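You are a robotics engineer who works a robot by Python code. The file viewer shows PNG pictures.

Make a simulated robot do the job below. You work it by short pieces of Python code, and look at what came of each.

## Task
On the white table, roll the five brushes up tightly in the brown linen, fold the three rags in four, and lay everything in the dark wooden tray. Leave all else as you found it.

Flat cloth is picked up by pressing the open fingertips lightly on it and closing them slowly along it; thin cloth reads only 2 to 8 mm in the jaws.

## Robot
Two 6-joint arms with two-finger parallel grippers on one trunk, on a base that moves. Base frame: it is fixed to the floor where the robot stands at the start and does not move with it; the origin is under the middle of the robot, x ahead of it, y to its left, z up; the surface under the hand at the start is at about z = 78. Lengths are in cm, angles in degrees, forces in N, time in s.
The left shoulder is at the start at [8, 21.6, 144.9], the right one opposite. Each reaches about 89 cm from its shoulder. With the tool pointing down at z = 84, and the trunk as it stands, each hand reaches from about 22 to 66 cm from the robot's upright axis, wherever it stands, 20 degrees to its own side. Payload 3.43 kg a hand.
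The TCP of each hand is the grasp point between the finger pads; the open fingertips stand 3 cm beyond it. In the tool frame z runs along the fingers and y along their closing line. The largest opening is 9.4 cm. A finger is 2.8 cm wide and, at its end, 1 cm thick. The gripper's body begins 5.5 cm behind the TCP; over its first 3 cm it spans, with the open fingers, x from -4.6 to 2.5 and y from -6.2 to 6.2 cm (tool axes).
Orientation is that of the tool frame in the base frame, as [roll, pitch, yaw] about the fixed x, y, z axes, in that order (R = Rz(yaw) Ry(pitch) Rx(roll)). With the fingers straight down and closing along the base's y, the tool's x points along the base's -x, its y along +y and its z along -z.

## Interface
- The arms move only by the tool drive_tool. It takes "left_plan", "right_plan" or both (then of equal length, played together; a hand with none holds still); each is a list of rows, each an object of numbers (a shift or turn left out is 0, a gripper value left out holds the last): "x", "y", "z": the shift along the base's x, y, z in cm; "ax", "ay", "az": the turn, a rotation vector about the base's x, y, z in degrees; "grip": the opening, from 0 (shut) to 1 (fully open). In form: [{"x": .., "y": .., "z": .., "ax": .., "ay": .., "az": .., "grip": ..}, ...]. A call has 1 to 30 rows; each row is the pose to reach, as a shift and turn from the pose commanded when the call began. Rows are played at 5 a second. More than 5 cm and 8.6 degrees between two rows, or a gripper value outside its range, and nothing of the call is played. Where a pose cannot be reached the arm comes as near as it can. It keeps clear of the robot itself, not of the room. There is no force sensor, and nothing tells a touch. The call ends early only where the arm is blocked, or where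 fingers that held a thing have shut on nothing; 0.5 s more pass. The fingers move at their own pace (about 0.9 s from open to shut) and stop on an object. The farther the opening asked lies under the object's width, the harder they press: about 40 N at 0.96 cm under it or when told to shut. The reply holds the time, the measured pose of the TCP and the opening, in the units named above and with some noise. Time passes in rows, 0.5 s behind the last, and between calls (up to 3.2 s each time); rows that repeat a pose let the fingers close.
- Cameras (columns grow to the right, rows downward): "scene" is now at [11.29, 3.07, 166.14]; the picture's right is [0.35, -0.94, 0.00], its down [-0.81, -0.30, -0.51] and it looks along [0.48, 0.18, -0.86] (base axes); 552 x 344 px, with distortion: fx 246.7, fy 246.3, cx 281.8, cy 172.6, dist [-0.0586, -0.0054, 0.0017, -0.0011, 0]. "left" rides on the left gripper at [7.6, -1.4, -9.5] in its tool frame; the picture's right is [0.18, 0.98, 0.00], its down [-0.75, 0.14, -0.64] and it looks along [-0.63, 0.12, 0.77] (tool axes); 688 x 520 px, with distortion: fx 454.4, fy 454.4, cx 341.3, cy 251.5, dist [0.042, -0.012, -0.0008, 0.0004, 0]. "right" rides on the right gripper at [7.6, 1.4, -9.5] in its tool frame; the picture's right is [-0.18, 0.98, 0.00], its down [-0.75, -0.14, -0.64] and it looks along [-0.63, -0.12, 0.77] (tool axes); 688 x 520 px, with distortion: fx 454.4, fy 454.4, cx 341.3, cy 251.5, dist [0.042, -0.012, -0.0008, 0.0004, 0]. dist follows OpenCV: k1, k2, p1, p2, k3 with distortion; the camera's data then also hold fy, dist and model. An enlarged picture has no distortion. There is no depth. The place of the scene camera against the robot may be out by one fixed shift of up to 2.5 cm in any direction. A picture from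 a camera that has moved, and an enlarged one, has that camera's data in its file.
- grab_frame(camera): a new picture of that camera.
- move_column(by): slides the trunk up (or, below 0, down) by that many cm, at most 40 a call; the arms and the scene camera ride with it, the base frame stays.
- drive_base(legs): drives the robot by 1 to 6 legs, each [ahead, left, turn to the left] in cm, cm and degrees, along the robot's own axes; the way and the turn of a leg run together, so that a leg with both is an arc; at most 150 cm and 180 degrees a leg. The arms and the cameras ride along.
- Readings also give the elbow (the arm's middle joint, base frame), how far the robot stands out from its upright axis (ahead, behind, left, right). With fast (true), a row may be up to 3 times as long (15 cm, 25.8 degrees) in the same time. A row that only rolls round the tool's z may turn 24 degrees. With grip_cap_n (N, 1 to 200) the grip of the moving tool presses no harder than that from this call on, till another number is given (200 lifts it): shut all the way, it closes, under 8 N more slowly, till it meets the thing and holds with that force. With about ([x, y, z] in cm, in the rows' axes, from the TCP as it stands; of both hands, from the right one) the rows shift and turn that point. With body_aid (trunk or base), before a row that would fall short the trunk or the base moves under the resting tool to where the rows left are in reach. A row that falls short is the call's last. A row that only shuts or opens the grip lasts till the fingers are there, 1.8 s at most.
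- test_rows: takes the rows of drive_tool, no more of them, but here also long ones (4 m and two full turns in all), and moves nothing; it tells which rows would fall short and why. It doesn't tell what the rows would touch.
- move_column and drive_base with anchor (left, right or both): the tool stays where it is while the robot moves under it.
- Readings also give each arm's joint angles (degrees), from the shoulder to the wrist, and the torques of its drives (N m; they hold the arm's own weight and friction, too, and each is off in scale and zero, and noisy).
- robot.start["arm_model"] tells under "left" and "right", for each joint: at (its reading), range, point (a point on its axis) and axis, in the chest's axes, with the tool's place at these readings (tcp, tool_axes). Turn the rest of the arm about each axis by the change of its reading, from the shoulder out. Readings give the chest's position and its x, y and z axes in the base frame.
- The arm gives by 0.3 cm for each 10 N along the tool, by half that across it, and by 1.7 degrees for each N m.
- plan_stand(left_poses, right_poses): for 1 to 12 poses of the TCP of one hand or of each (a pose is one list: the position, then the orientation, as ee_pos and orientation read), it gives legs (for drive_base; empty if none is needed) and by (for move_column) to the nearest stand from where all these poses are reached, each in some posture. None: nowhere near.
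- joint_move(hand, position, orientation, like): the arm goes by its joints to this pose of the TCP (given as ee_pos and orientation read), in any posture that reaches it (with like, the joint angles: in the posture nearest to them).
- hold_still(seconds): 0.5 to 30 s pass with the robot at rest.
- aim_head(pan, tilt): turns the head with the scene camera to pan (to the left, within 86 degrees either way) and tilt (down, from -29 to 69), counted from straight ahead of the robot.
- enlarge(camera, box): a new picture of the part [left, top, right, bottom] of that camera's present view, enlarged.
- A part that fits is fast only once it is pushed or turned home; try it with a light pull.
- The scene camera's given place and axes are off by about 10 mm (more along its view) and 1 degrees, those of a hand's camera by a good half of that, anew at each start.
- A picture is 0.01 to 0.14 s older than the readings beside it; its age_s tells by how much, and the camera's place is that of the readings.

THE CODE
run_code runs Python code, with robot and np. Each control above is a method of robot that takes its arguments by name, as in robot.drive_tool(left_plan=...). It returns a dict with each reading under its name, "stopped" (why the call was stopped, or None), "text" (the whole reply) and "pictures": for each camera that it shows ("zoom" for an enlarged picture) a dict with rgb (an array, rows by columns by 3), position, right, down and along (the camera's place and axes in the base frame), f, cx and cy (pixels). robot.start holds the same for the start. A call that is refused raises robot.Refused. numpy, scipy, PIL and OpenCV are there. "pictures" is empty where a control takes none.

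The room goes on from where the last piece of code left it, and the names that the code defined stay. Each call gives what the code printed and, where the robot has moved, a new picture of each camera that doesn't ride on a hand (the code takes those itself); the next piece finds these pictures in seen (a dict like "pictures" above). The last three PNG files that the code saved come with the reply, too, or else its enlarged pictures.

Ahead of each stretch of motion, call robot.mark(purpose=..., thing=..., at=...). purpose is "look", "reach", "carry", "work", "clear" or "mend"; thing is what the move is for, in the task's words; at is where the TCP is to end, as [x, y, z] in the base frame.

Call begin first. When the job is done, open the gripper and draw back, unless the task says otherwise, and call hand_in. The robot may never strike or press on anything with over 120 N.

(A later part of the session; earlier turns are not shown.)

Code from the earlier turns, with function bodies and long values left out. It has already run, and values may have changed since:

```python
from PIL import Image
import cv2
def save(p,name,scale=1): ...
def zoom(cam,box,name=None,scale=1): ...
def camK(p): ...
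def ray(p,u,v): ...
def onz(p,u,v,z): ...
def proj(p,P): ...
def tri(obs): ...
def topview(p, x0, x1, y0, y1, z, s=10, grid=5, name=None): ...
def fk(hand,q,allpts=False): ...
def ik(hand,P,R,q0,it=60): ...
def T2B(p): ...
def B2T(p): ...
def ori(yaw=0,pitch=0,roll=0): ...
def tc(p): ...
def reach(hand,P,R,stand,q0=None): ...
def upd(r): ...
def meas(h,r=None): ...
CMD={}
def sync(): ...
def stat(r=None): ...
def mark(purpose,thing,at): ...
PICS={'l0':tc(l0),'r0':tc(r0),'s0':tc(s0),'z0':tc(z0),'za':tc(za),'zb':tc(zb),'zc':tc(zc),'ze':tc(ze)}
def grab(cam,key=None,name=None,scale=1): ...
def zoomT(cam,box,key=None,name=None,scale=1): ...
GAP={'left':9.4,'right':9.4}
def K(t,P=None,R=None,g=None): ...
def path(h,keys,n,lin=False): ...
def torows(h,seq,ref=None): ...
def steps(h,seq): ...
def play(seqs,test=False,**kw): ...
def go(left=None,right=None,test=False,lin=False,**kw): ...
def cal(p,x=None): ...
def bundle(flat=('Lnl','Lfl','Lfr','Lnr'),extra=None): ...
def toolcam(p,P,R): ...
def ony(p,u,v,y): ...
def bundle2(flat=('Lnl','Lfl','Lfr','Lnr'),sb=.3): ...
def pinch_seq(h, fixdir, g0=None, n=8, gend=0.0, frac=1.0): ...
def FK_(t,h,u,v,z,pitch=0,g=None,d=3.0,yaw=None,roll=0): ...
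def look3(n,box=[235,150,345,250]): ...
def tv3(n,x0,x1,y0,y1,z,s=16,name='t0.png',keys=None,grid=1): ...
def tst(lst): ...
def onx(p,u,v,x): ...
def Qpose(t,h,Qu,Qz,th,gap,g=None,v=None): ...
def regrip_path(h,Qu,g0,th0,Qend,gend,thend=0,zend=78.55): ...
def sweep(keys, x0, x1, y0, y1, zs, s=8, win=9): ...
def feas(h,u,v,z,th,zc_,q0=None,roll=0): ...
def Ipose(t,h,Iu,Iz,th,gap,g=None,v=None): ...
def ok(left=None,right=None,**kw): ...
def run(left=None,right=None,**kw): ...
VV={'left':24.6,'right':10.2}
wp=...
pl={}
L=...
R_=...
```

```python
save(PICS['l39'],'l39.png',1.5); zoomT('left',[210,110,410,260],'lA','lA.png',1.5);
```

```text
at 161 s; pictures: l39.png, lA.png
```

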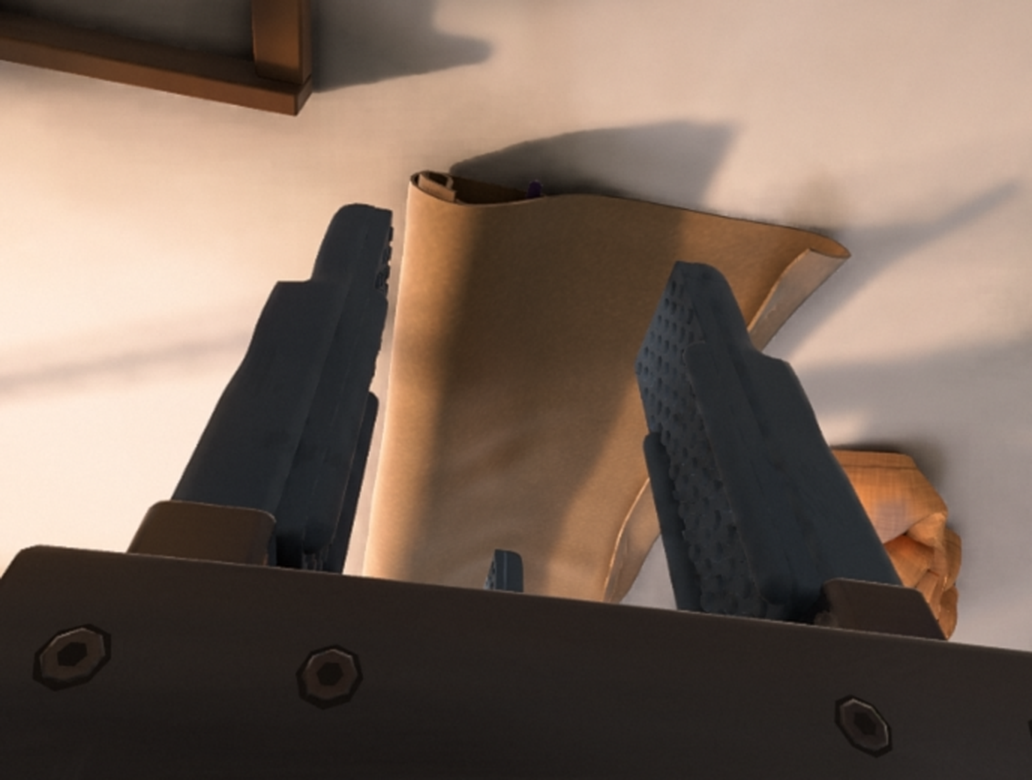

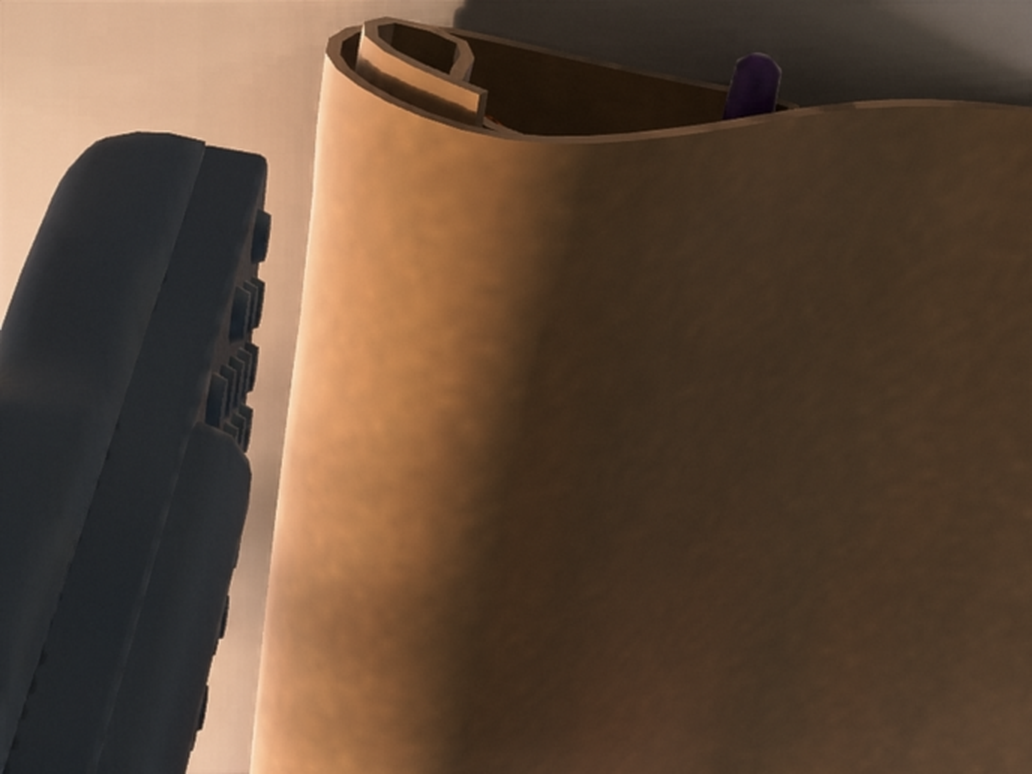

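```python
VV={'left':20.3,'right':15.8}
mark('reach','brown linen',(67.2,15.8,81.2))
R_=[FK_(2,'right',67.35,15.8,81.0,0),FK_(5,'right',67.35,15.8,78.3,0),FK_(7,'right',67.2,15.8,78.25,0,g=4.8),FK_(9,'right',67.1,15.8,78.16,0,g=3.8),K(10,g=1.2)]
run(None,R_,grip_cap_n=10); stat()
grab('left','l40','l40.png',1.5); grab('right','r40','r40.png',1.5)
mark('work','brown linen',(66.5,15.8,84))
run(None,[FK_(2,'right',67.1,15.8,78.8,0),FK_(5,'right',67.0,15.8,81,0)]); stat(); grab('left','l41','l41.png',1.5);
```

```text
left [68.02 29.97 88.93] zax [-0. -0. -1.] xax [ 0.  1. -0.] gap 5.48 q [ -14   15    0   88    0 -103  -76] tq [-0.21, 12.48, 0.27, 8.42, 0.01, -0.04, -0.03]
right [67.12 15.84 81.19] zax [ 0. -0. -1.] xax [ 0. -1.  0.] gap 3.38 q [-23  18   0  70   0 -88 -67] tq [0.37, 12.93, -0.93, 5.75, -0.04, 0.0, 0.02]
t 169.4 stopped None chest [ 16.78  19.11 139.93] [12.09, 22.26, 12.7]
left [68.04 29.97 88.92] zax [-0. -0. -1.] xax [ 0.  1. -0.] gap 5.48 q [ -14   15    0   88    0 -103  -76] tq [-0.37, 12.29, 0.6, 8.26, 0.02, -0.03, 0.04]
right [67.06 15.81 84.  ] zax [ 0. -0. -1.] xax [ 0. -1.  0.] gap 3.38 q [-23  17   0  76   0 -93 -67] tq [0.46, 12.99, -0.87, 6.03, 0.0, -0.05, 0.03]
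t 170.7 stopped None chest [ 16.82  19.11 139.93] [12.09, 22.26, 12.7]
at 171 s; pictures: scene, l40.png, r40.png, l41.png
```

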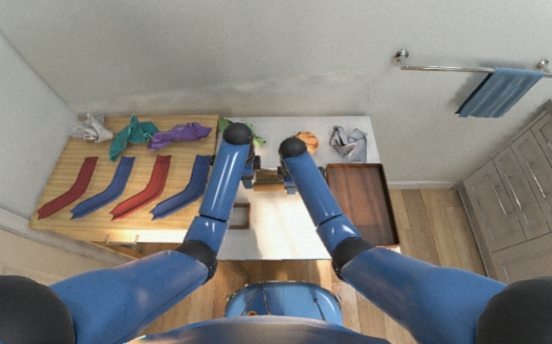

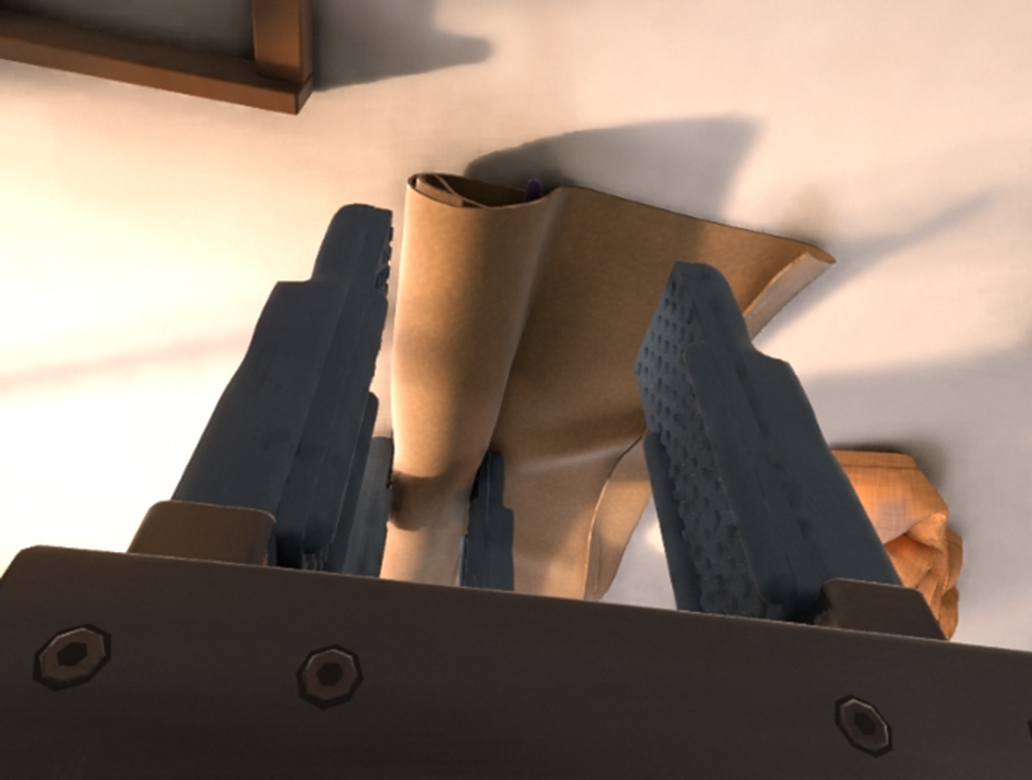

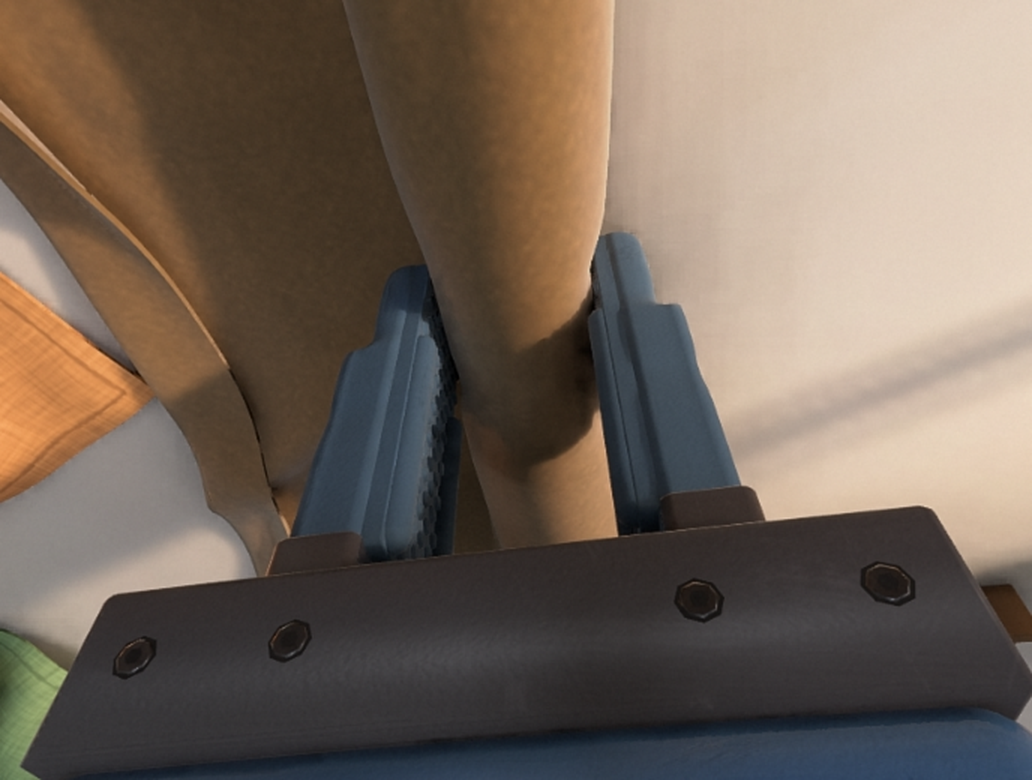

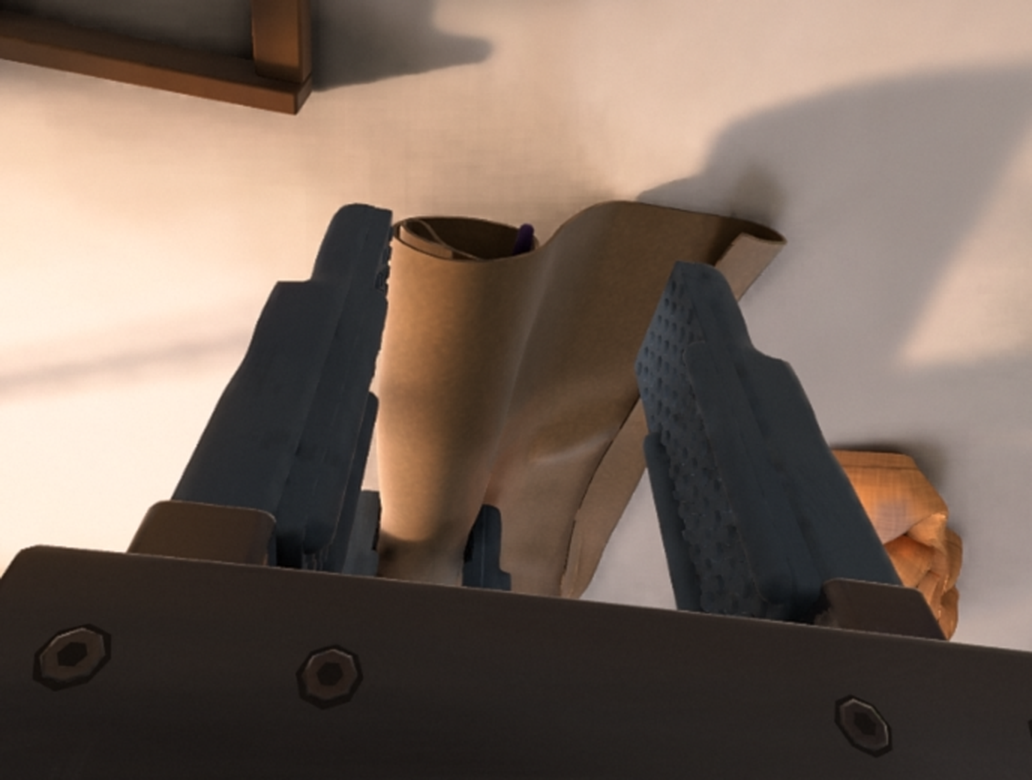

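```python
def Cpose(t,h,Cu,Cz,th,d,g=None,v=None):
    a=np.radians(th)
    return FK_(t,h,Cu+d*np.sin(a),VV[h] if v is None else v,Cz-d*np.cos(a),th,g=g)
def fe(h,k,zc_,q0):
    q,e=reach(h,k['P'],k['R'],(16.8,19.1,zc_),q0); return q,e
for zc_ in [140,142,144,146]:
  for Cz in [84.3,85.3]:
    out=[]
    for Cu in [57,59,61,63,65]:
        res=[]
        for h in ['left','right']:
            best=0
            for th in range(-5,-60,-5):
                good=True
                for d in [1.6,-1.5]:
                    q,e=fe(h,Cpose(0,h,Cu,Cz,th,d),zc_,[-25,15,0,70,0,-90,-65]); good&= e<.1 and q[3]>10 and q[5]>-114
                if good: best=th
                else: break
            q,e=fe(h,Cpose(0,h,Cu,Cz,90,1.5),zc_,[-45,-10,0,78,-85,-45,10])
            res.append((best,int(q[3]) if e<.1 else None))
        out.append((Cu,res))
    print(zc_,Cz,out)
```

```text
140 84.3 [(57, [(-10, 69), (-10, 71)]), (59, [(-15, 67), (-10, 70)]), (61, [(-15, 66), (-15, 68)]), (63, [(-35, 64), (-20, 66)]), (65, [(-35, 62), (-35, 64)])]
140 85.3 [(57, [(-5, 72), (-5, 74)]), (59, [(-10, 71), (-10, 73)]), (61, [(-10, 69), (-10, 72)]), (63, [(-15, 67), (-15, 70)]), (65, [(-35, 65), (-20, 68)])]
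142 84.3 [(57, [(-20, 62), (-15, 64)]), (59, [(-25, 60), (-20, 63)]), (61, [(-40, 59), (-40, 61)]), (63, [(-35, 57), (-35, 59)]), (65, [(-30, 54), (-30, 57)])]
142 85.3 [(57, [(-15, 65), (-10, 68)]), (59, [(-15, 64), (-15, 67)]), (61, [(-25, 62), (-20, 65)]), (63, [(-35, 60), (-40, 63)]), (65, [(-30, 58), (-35, 61)])]
144 84.3 [(57, [(-45, 54), (-30, 57)]), (59, [(-40, 52), (-40, 55)]), (61, [(-35, 50), (-35, 53)]), (63, [(-30, 48), (-35, 51)]), (65, [(-30, 45), (-30, 48)])]
144 85.3 [(57, [(-25, 58), (-20, 61)]), (59, [(-40, 56), (-40, 59)]), (61, [(-35, 55), (-40, 57)]), (63, [(-35, 52), (-35, 55)]), (65, [(-30, 50), (-30, 53)])]
146 84.3 [(57, [(-40, 44), (-40, 47)]), (59, [(-35, 42), (-40, 45)]), (61, [(-30, 39), (-35, 43)]), (63, [(-30, 35), (-30, 40)]), (65, [(-25, 31), (-25, 36)])]
146 85.3 [(57, [(-40, 49), (-45, 52)]), (59, [(-40, 47), (-40, 51)]), (61, [(-35, 45), (-35, 48)]), (63, [(-30, 42), (-30, 46)]), (65, [(-25, 39), (-25, 43)])]
at 171 s; pictures: none, as the robot has not moved
```

```python
mark('work','brown linen',(60.7,15.8,84.3))
upd(robot.move_column(by=2)); sync(); stat()
ths=[4,11,19,27,35,43,51,59,67,75,83,88]
R_=[Cpose(i+1,'right',67.05-4.85*th/88,84.35,th,1.4) for i,th in enumerate(ths)]
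L=[Cpose(6,'left',63.5,85.3,-15,-2.5,v=28.5,g=5.8),Cpose(12,'left',62.2,84.3,-33,-2.6,v=27)]
run(L,R_); stat(); look3(42,[235,160,345,260])
```

```text
left [68.08 29.97 90.91] zax [-0. -0. -1.] xax [ 0.  1. -0.] gap 5.48 q [ -14   15    0   88    0 -103  -76] tq [-0.5, 12.84, 0.43, 8.62, 0.04, -0.12, -0.04]
right [67.06 15.81 86.01] zax [ 0. -0. -1.] xax [ 0. -1.  0.] gap 3.38 q [-23  17   0  76   0 -93 -67] tq [0.24, 12.78, -0.79, 6.67, -0.01, -0.14, 0.03]
t 171.8 stopped None chest [ 16.84  19.11 141.94] [12.08, 22.26, 12.7]
left hand would fall short: row 10, 11, 12 (row 10: joint 5 at its end (1 is at the shoulder); short by 0.2 cm and 3.0 degrees; the last pose is in reach with the trunk moved by 5.0 cm; with body_aid the robot looks for a place from which the rows are in reach)
Traceback (most recent call last):
  File "code69", line 7, in <module>
    run(L,R_); stat(); look3(42,[235,160,345,260])
    ~~~^^^^^^
  File "code58", line 17, in run
    if not ok(left,right,**kw): raise Exception('plan refused')
                                ^^^^^^^^^^^^^^^^^^^^^^^^^^^^^^^
Exception: plan refused
at 172 s; pictures: scene
```

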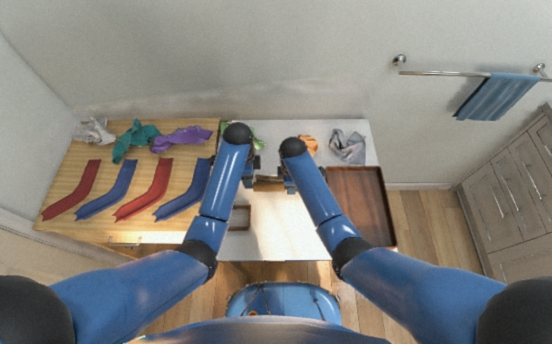

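```python
R_=[Cpose(i+1,'right',67.05-4.25*th/88,84.35,th,1.4) for i,th in enumerate(ths)]
L=[Cpose(6,'left',64.8,84.8,-11,-3.2,v=29,g=5.8),Cpose(12,'left',62.8,84.3,-21,-3.0,v=27.5)]
run(L,R_); stat(); look3(42,[235,160,345,260])
```

```text
!! clock: 174.0
left_ee_pos: [57.94, 42.27, 90.85]
left_orientation: [-167.3, -0.2, 102.7]
left_finger_gap: 5.78
left_joint angles: [-14.9, 18.7, 0.0, 81.7, 3.3, -112.7, -74.0]
left_joint torques: [-0.17, 13.49, 0.23, 8.29, 0.06, -0.39, -0.05]
left_elbow: [30.51, 44.5, 108.8]
right_ee_pos: [58.4, 29.12, 85.37]
right_orientation: [-128.8, 0.0, -77.4]
right_finger_gap: 1.97
right_joint angles: [-38.9, -9.2, 0.0, 92.6, -41.5, -47.5, -32.4]
right_joint torques: [0.06, 5.44, -0.83, 6.45, -0.66, 0.38, 0.03]
right_elbow: [23.4, 1.3, 105.6]
left joints allow a turn about the tool's z of: [90.0, -240.0]
right joints allow a turn about the tool's z of: [200.0, -140.0]
trunk travel left (down, up): [-75.1, 8.9]
robot x, y, heading: [12.09, 22.26, 12.7]
stands out: [59.0, 41.0, 38.0, 34.0]
chest position: [12.28, 22.31, 141.94]
chest axes: [[0.976, 0.2176, -0.0003], [-0.2176, 0.976, -0.0001], [0.0003, 0.0002, 1.0]]
head pan, tilt: [-0.1, 60.0]
stopped in row 8 (right hand): the held thing left the tool; the commanded pose is now the measured one
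EXC stopped
left [65.72 28.73 90.85] zax [-0.22  0.   -0.98] xax [-0.  1.  0.] gap 5.78 q [ -15   19    0   82    3 -113  -74] tq [-0.17, 13.49, 0.23, 8.29, 0.06, -0.39, -0.05]
right [63.32 15.79 85.37] zax [ 0.78  0.   -0.63] xax [ 0. -1.  0.] gap 1.97 q [-39  -9   0  93 -42 -48 -32] tq [0.06, 5.44, -0.83, 6.45, -0.66, 0.38, 0.03]
t 174.0 stopped stopped in row 8 (right hand): the held thing left the tool; the commanded pose is now the measured one chest [ 16.82  19.12 141.94] [12.09, 22.26, 12.7]
left [65.72 28.73 90.85] zax [-0.22  0.   -0.98] xax [-0.  1.  0.] gap 5.78 q [ -15   19    0   82    3 -113  -74] tq [-0.17, 13.49, 0.23, 8.29, 0.06, -0.39, -0.05]
right [63.32 15.79 85.37] zax [ 0.78  0.   -0.63] xax [ 0. -1.  0.] gap 1.97 q [-39  -9   0  93 -42 -48 -32] tq [0.06, 5.44, -0.83, 6.45, -0.66, 0.38, 0.03]
t 174.0 stopped stopped in row 8 (right hand): the held thing left the tool; the commanded pose is now the measured one chest [ 16.82  19.12 141.94] [12.09, 22.26, 12.7]
at 174 s; pictures: scene, l42.png, r42.png, z42.png
```

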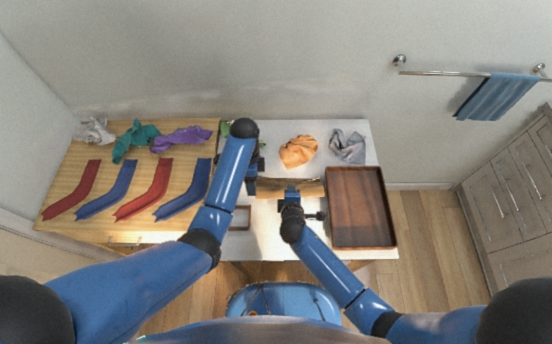

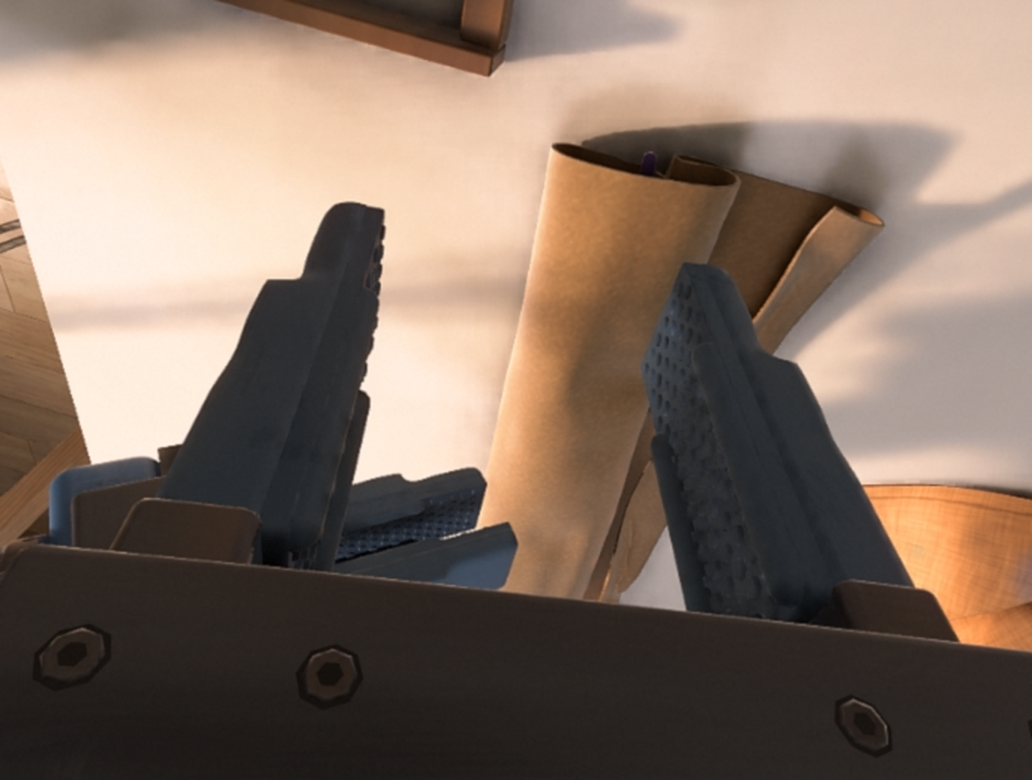

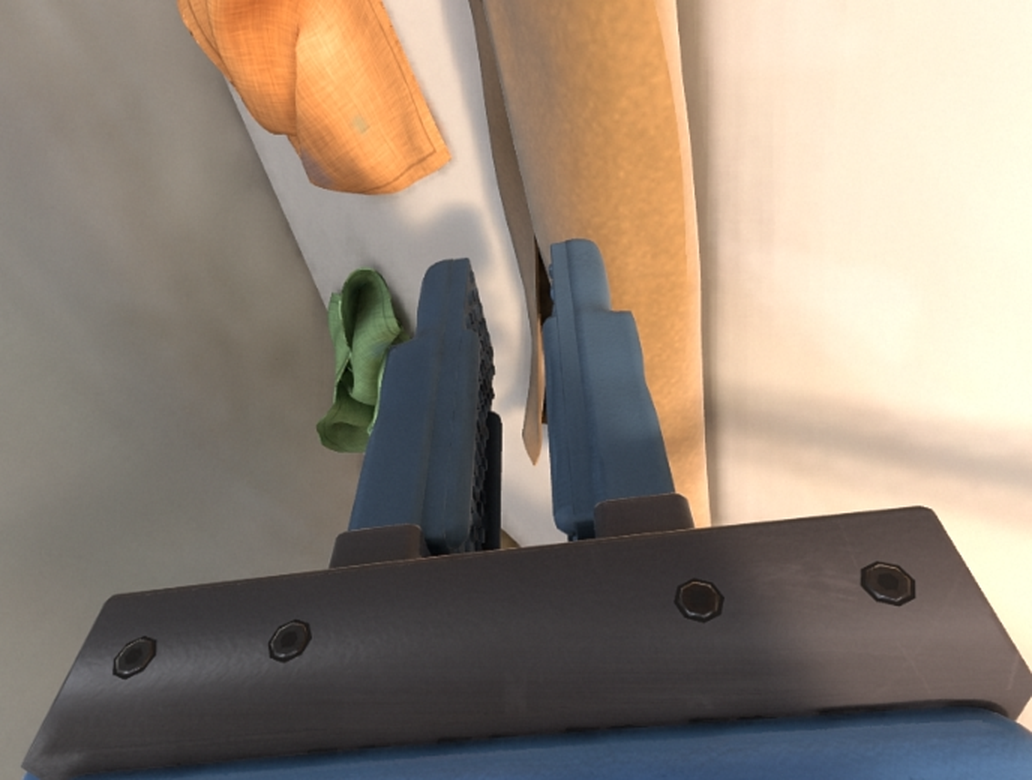

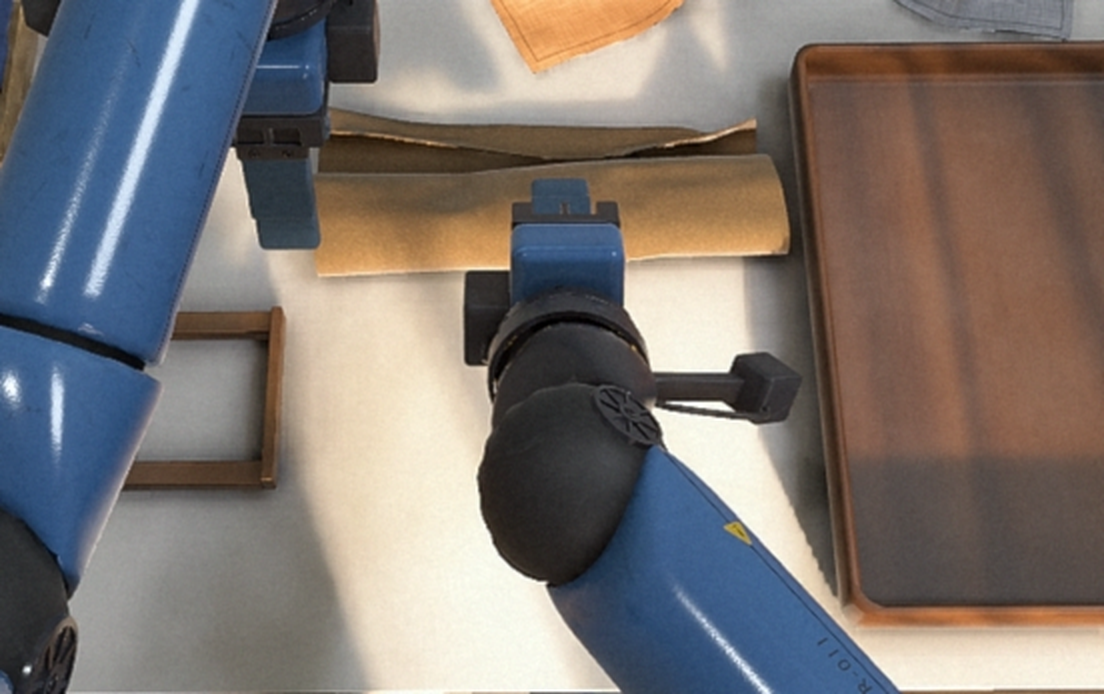

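```python
sync(); GAP['left']=5.8; GAP['right']=1.2
mark('look','brown linen',(64,35,87))
L=[FK_(8,'left',64.5,33.5,84,0,roll=-22,g=6.5)]
R_=[FK_(7,'right',65.8,15.8,84,0,g=7)]
run(L,R_); stat(); look3(43,[235,160,345,260])
```

```text
left [64.41 34.61 86.78] zax [ 0.   -0.38 -0.93] xax [ 0.    0.93 -0.38] gap 6.53 q [  2   6   0  89  22 -96 -90] tq [-0.35, 10.75, 0.1, 8.26, 0.49, 0.15, 0.04]
right [65.74 15.82 87.06] zax [-0.  0. -1.] xax [-0. -1. -0.] gap 6.99 q [-24  15   0  81   0 -96 -66] tq [0.88, 11.76, -0.82, 5.86, -0.12, 0.02, -0.01]
t 176.3 stopped None chest [ 16.72  19.1  141.94] [12.09, 22.26, 12.7]
at 176 s; pictures: scene, l43.png, r43.png, z43.png
```

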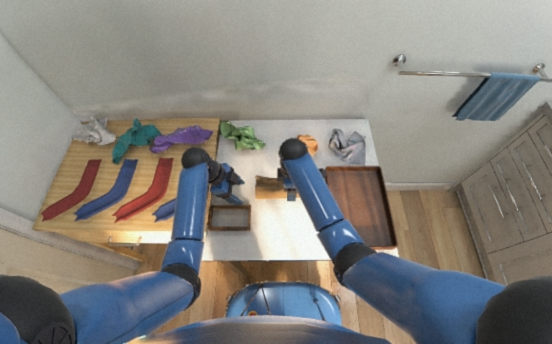

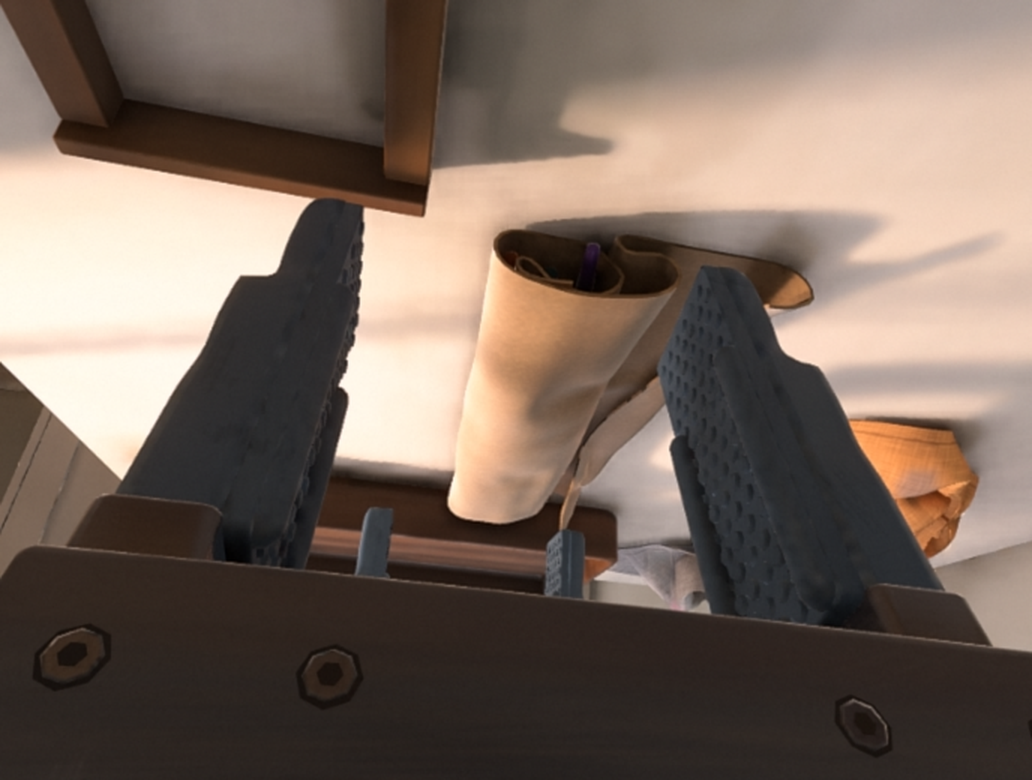

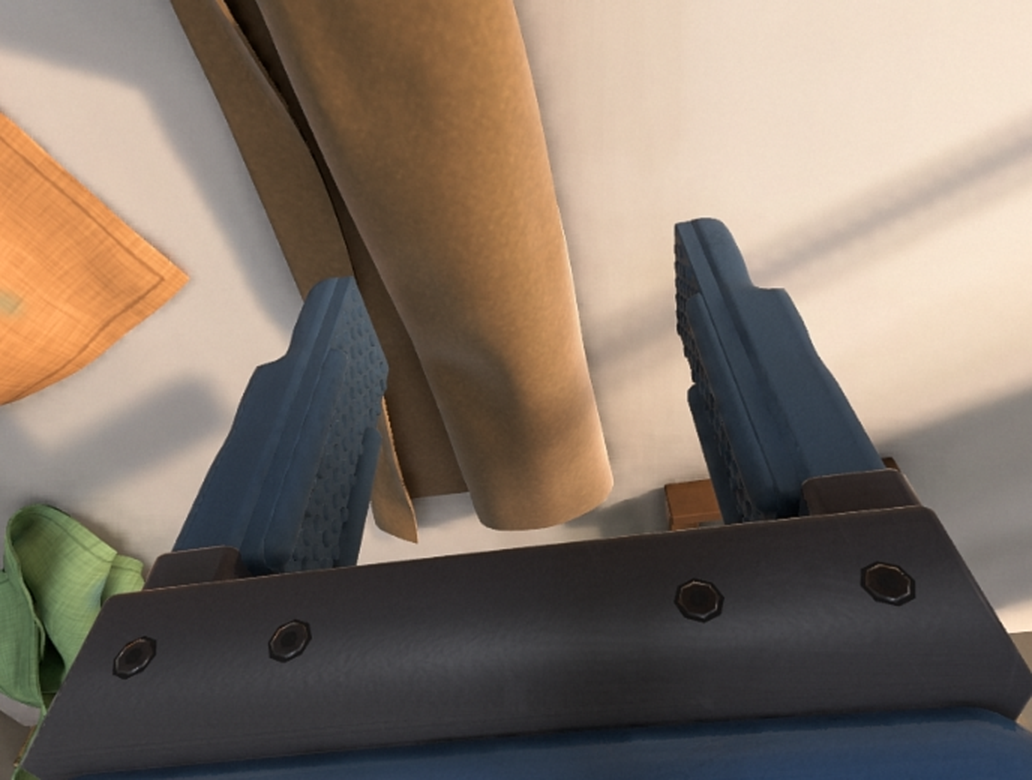

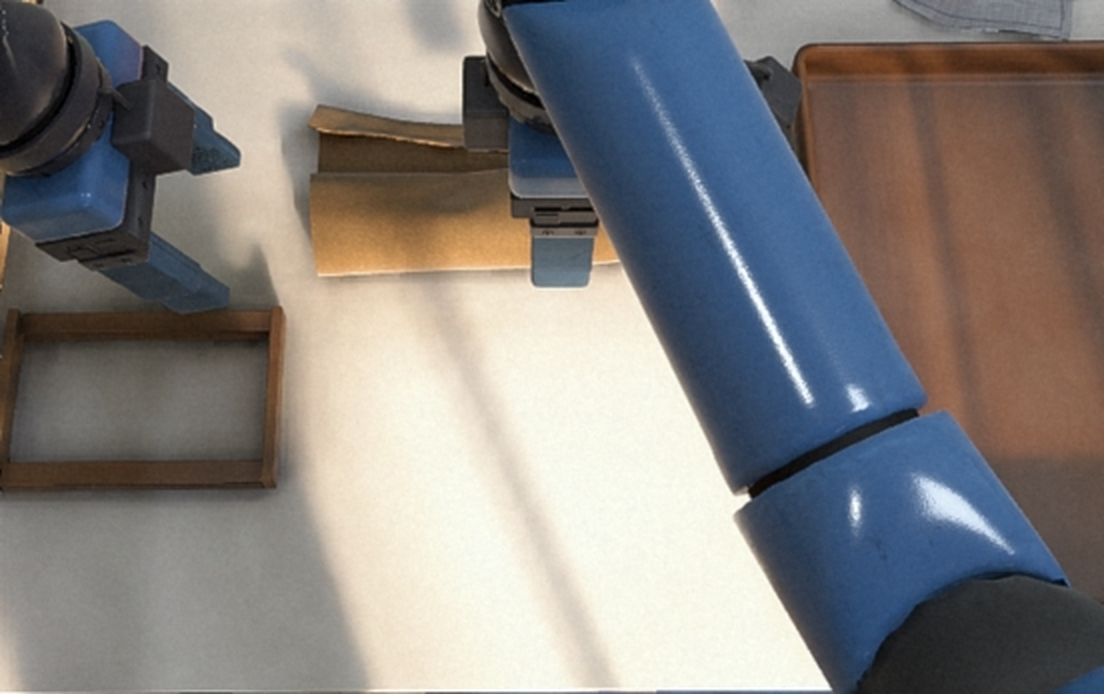

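```python
def endview(p,v,u0,u1,z0,z1,s=60,name='t0.png'):
    W=int((u1-u0)*s);H=int((z1-z0)*s)
    us=u0+(np.arange(W)+.5)/s; zs=z1-(np.arange(H)+.5)/s
    Z,U=np.meshgrid(zs,us,indexing='ij')
    uv=proj(p,np.stack([U,np.full_like(U,v),Z],-1).reshape(-1,3)).reshape(H,W,2).astype(np.float32)
    im=cv2.remap(p['rgb'],uv[...,0],uv[...,1],cv2.INTER_CUBIC)
    im=(255*(im/255.)**.6).astype(np.uint8); ov=im.copy()
    for u in np.arange(np.ceil(u0),u1): cv2.line(ov,(int((u-u0)*s),0),(int((u-u0)*s),H),(0,255,255),1); cv2.putText(im,'%d'%u,(int((u-u0)*s)+2,H-4),0,.45,(255,0,0),1)
    for z in np.arange(np.ceil(z0),z1): cv2.line(ov,(0,int((z1-z)*s)),(W,int((z1-z)*s)),(0,255,255),1); cv2.putText(im,'%d'%z,(2,int((z1-z)*s)-2),0,.45,(255,0,0),1)
    im=cv2.addWeighted(ov,.2,im,.8,0); Image.fromarray(im).save(name)
zoomT('left',[310,110,560,260],'lA','lA.png',1.5)
endview(cal('lA'),28.9,62,75,77,83,s=80)
tv3(43,60,76,1,33,79,s=20,name='t1.png',keys=['r43','z43'])
```

```text
at 176 s; pictures: lA.png, t0.png, t1.png
```

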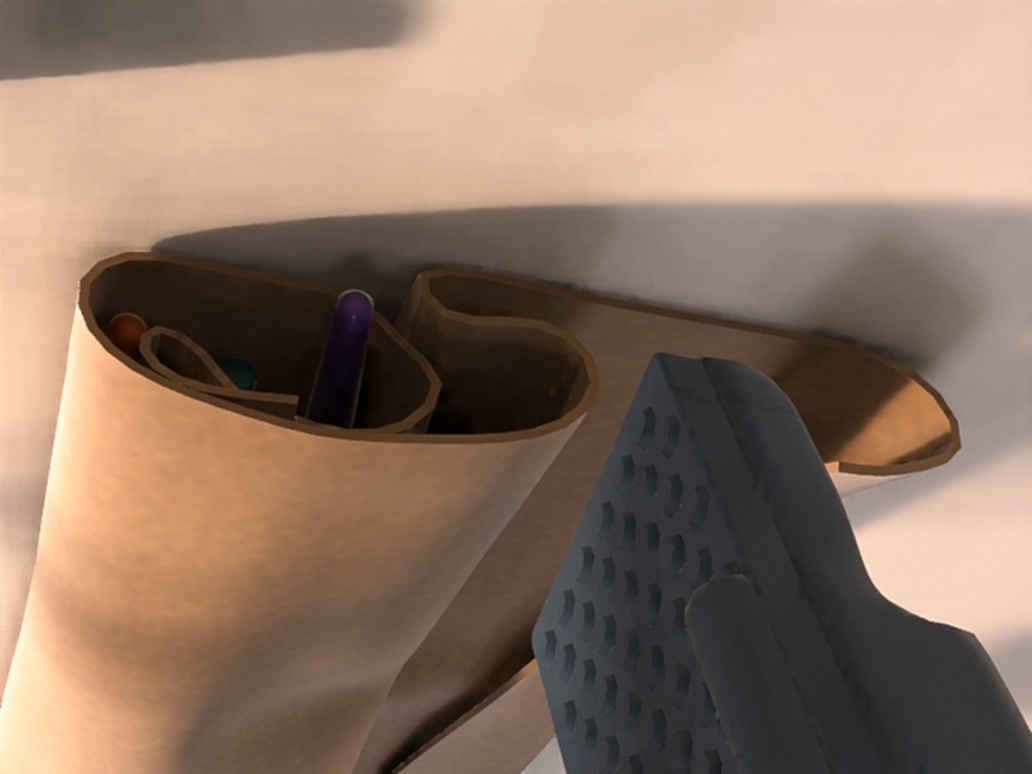

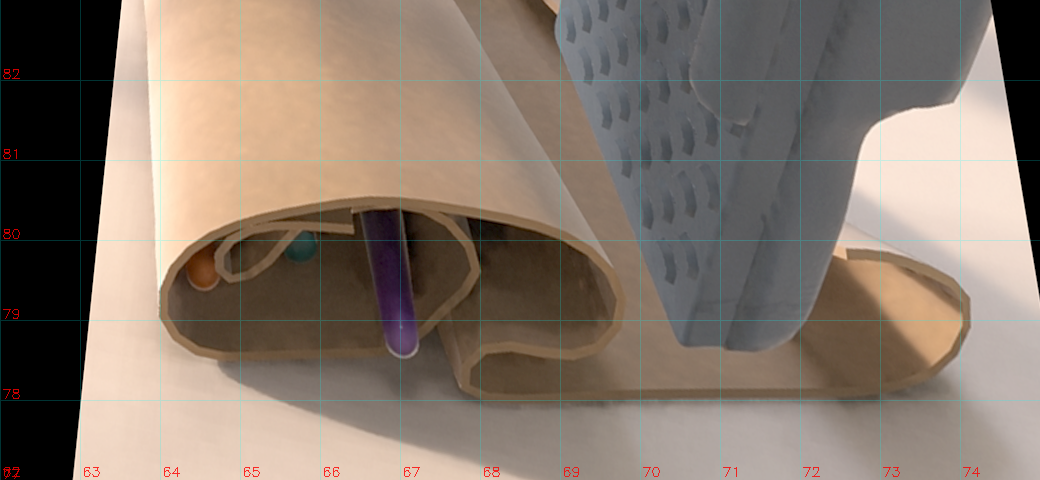

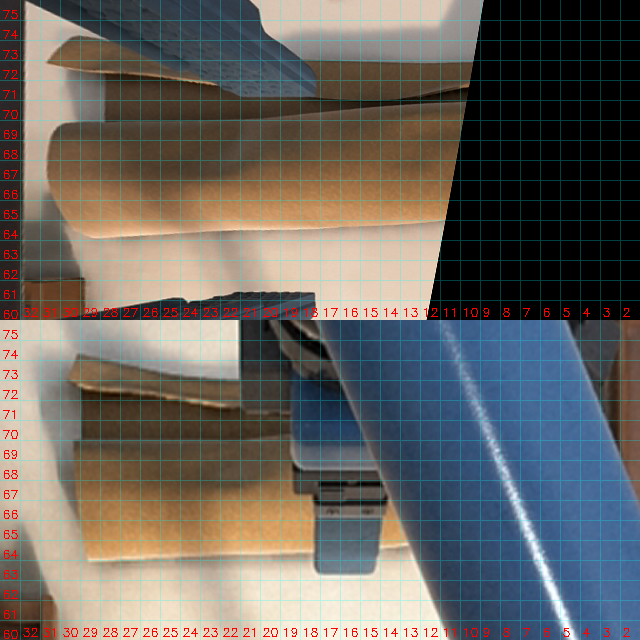

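```python
mark('mend','brown linen',(79,24.5,81.3))
def stroke(h,v,e):
    return [FK_(9,h,70.0+e,v,81.8,0,g=0),FK_(11,h,70.1+e,v,79.8,0),FK_(13,h,72+e,v,79.1,3),FK_(15,h,74.5+e,v,78.65,8),FK_(17,h,77+e/2,v,78.55,14),FK_(20,h,79.8,v,78.6,18),FK_(22,h,80.0,v,80.8,20),FK_(24,h,78,v,83.5,16)]
L=[FK_(4,'left',67,29.5,84,0,roll=-9,g=3)]+stroke('left',24.5,0)
R_=[FK_(4,'right',68,11,83.8,0,g=3)]+stroke('right',7.3,.6)
run(L,R_); stat(); look3(44,[235,150,345,250])
```

```text
left [77.14 24.5  86.38] zax [ 0.28 -0.   -0.96] xax [-0.  1. -0.] gap 0.0 q [-19  23   0  66  -5 -74 -70] tq [-0.27, 15.58, 0.18, 8.47, -0.07, 0.53, 0.06]
right [77.14  7.31 86.45] zax [ 0.28  0.   -0.96] xax [ 0.01 -1.   -0.  ] gap 0.0 q [-12  20   0  72  -3 -76 -78] tq [0.57, 14.05, -0.86, 6.08, -0.05, 0.31, 0.0]
t 181.6 stopped None chest [ 16.8   19.1  141.94] [12.08, 22.26, 12.7]
at 182 s; pictures: scene, l44.png, r44.png, z44.png
```

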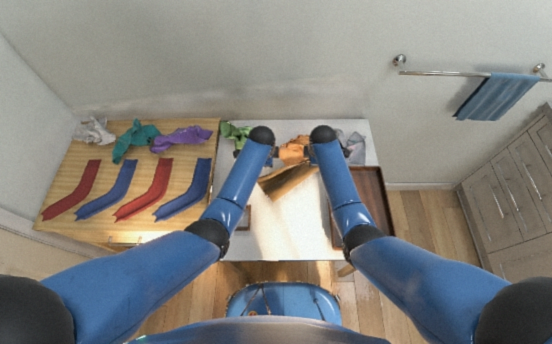

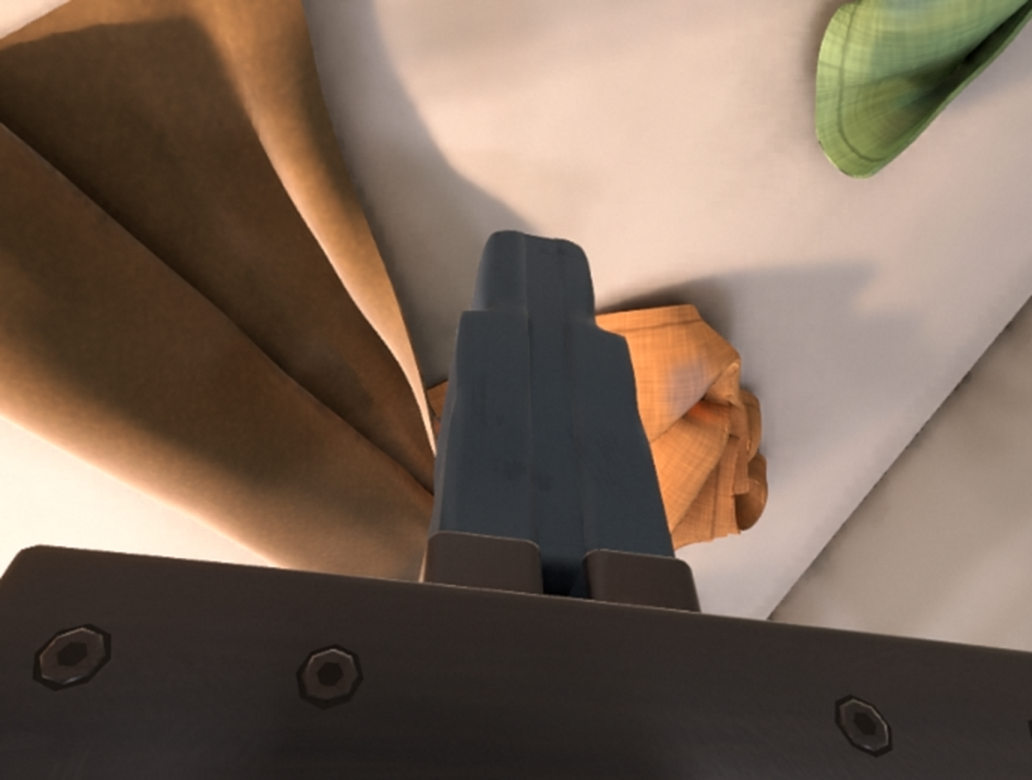

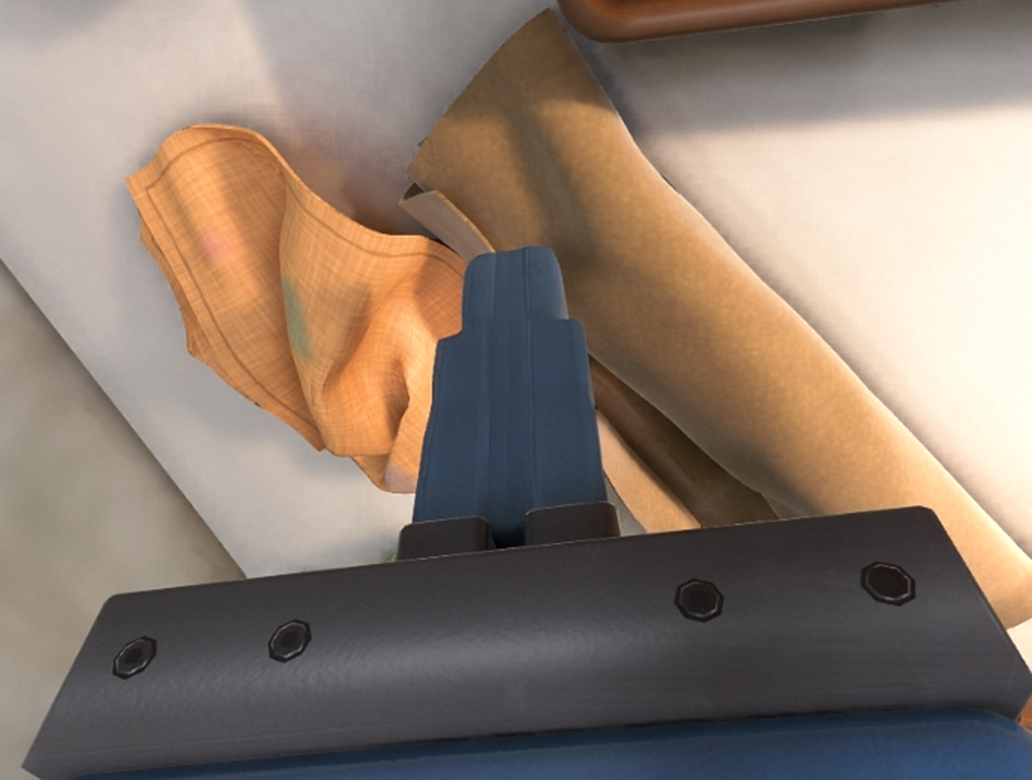

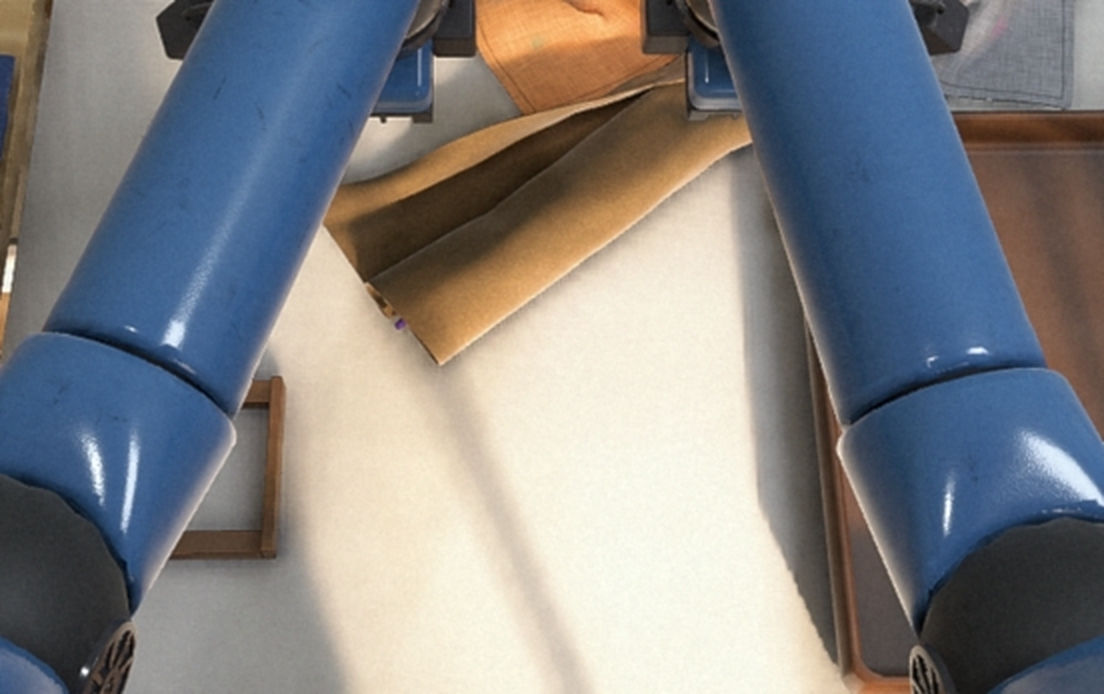

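```python
print([onz(cal('z44'),u/2,v/2,79) for u,v in [(440,365),(370,283),(399,324),(740,148),(590,255),(530,190)]])
print([onz(cal('r44'),u/1.5,v/1.5,79) for u,v in [(553,10),(412,172),(640,150),(1020,545)]])
mark('mend','brown linen',(70.5,14.7,86))
R_=[FK_(9,'right',70.6,14.6,84,0,g=7,yaw=125)]
L=[FK_(5,'left',70,30,85.5,5,yaw=-72,roll=-6,g=4),FK_(11,'left',61.5,29.5,84.5,10,yaw=-55,roll=-16,g=6.5)]
run(L,R_); stat(); look3(45,[235,150,345,250])
```

```text
[array([62.8 , 22.06, 79.  ]), array([67.54, 25.92, 79.  ]), array([65.14, 24.28, 79.  ]), array([75.84,  5.39, 79.  ]), array([69.19, 14.  , 79.  ]), array([73.2 , 17.23, 79.  ])]
[array([77.6 ,  2.45, 79.  ]), array([82.26,  6.11, 79.  ]), array([75.8 ,  5.83, 79.  ]), array([64.34, 19.97, 79.  ])]
left [60.96 30.3  87.37] zax [ 0.16 -0.27 -0.95] xax [-0.53  0.79 -0.32] gap 6.53 q [ -8  -4   0 103  14 -87 -47] tq [-0.52, 7.68, 0.37, 8.65, 0.35, 0.27, 0.04]
right [70.54 14.61 86.98] zax [ 0. -0. -1.] xax [ 0.58 -0.82  0.01] gap 6.99 q [ -20   22    0   71    0  -93 -105] tq [0.59, 13.78, -0.84, 6.34, 0.0, 0.0, 0.07]
t 184.2 stopped None chest [ 16.77  19.1  141.94] [12.09, 22.26, 12.7]
at 184 s; pictures: scene, l45.png, r45.png, z45.png
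```

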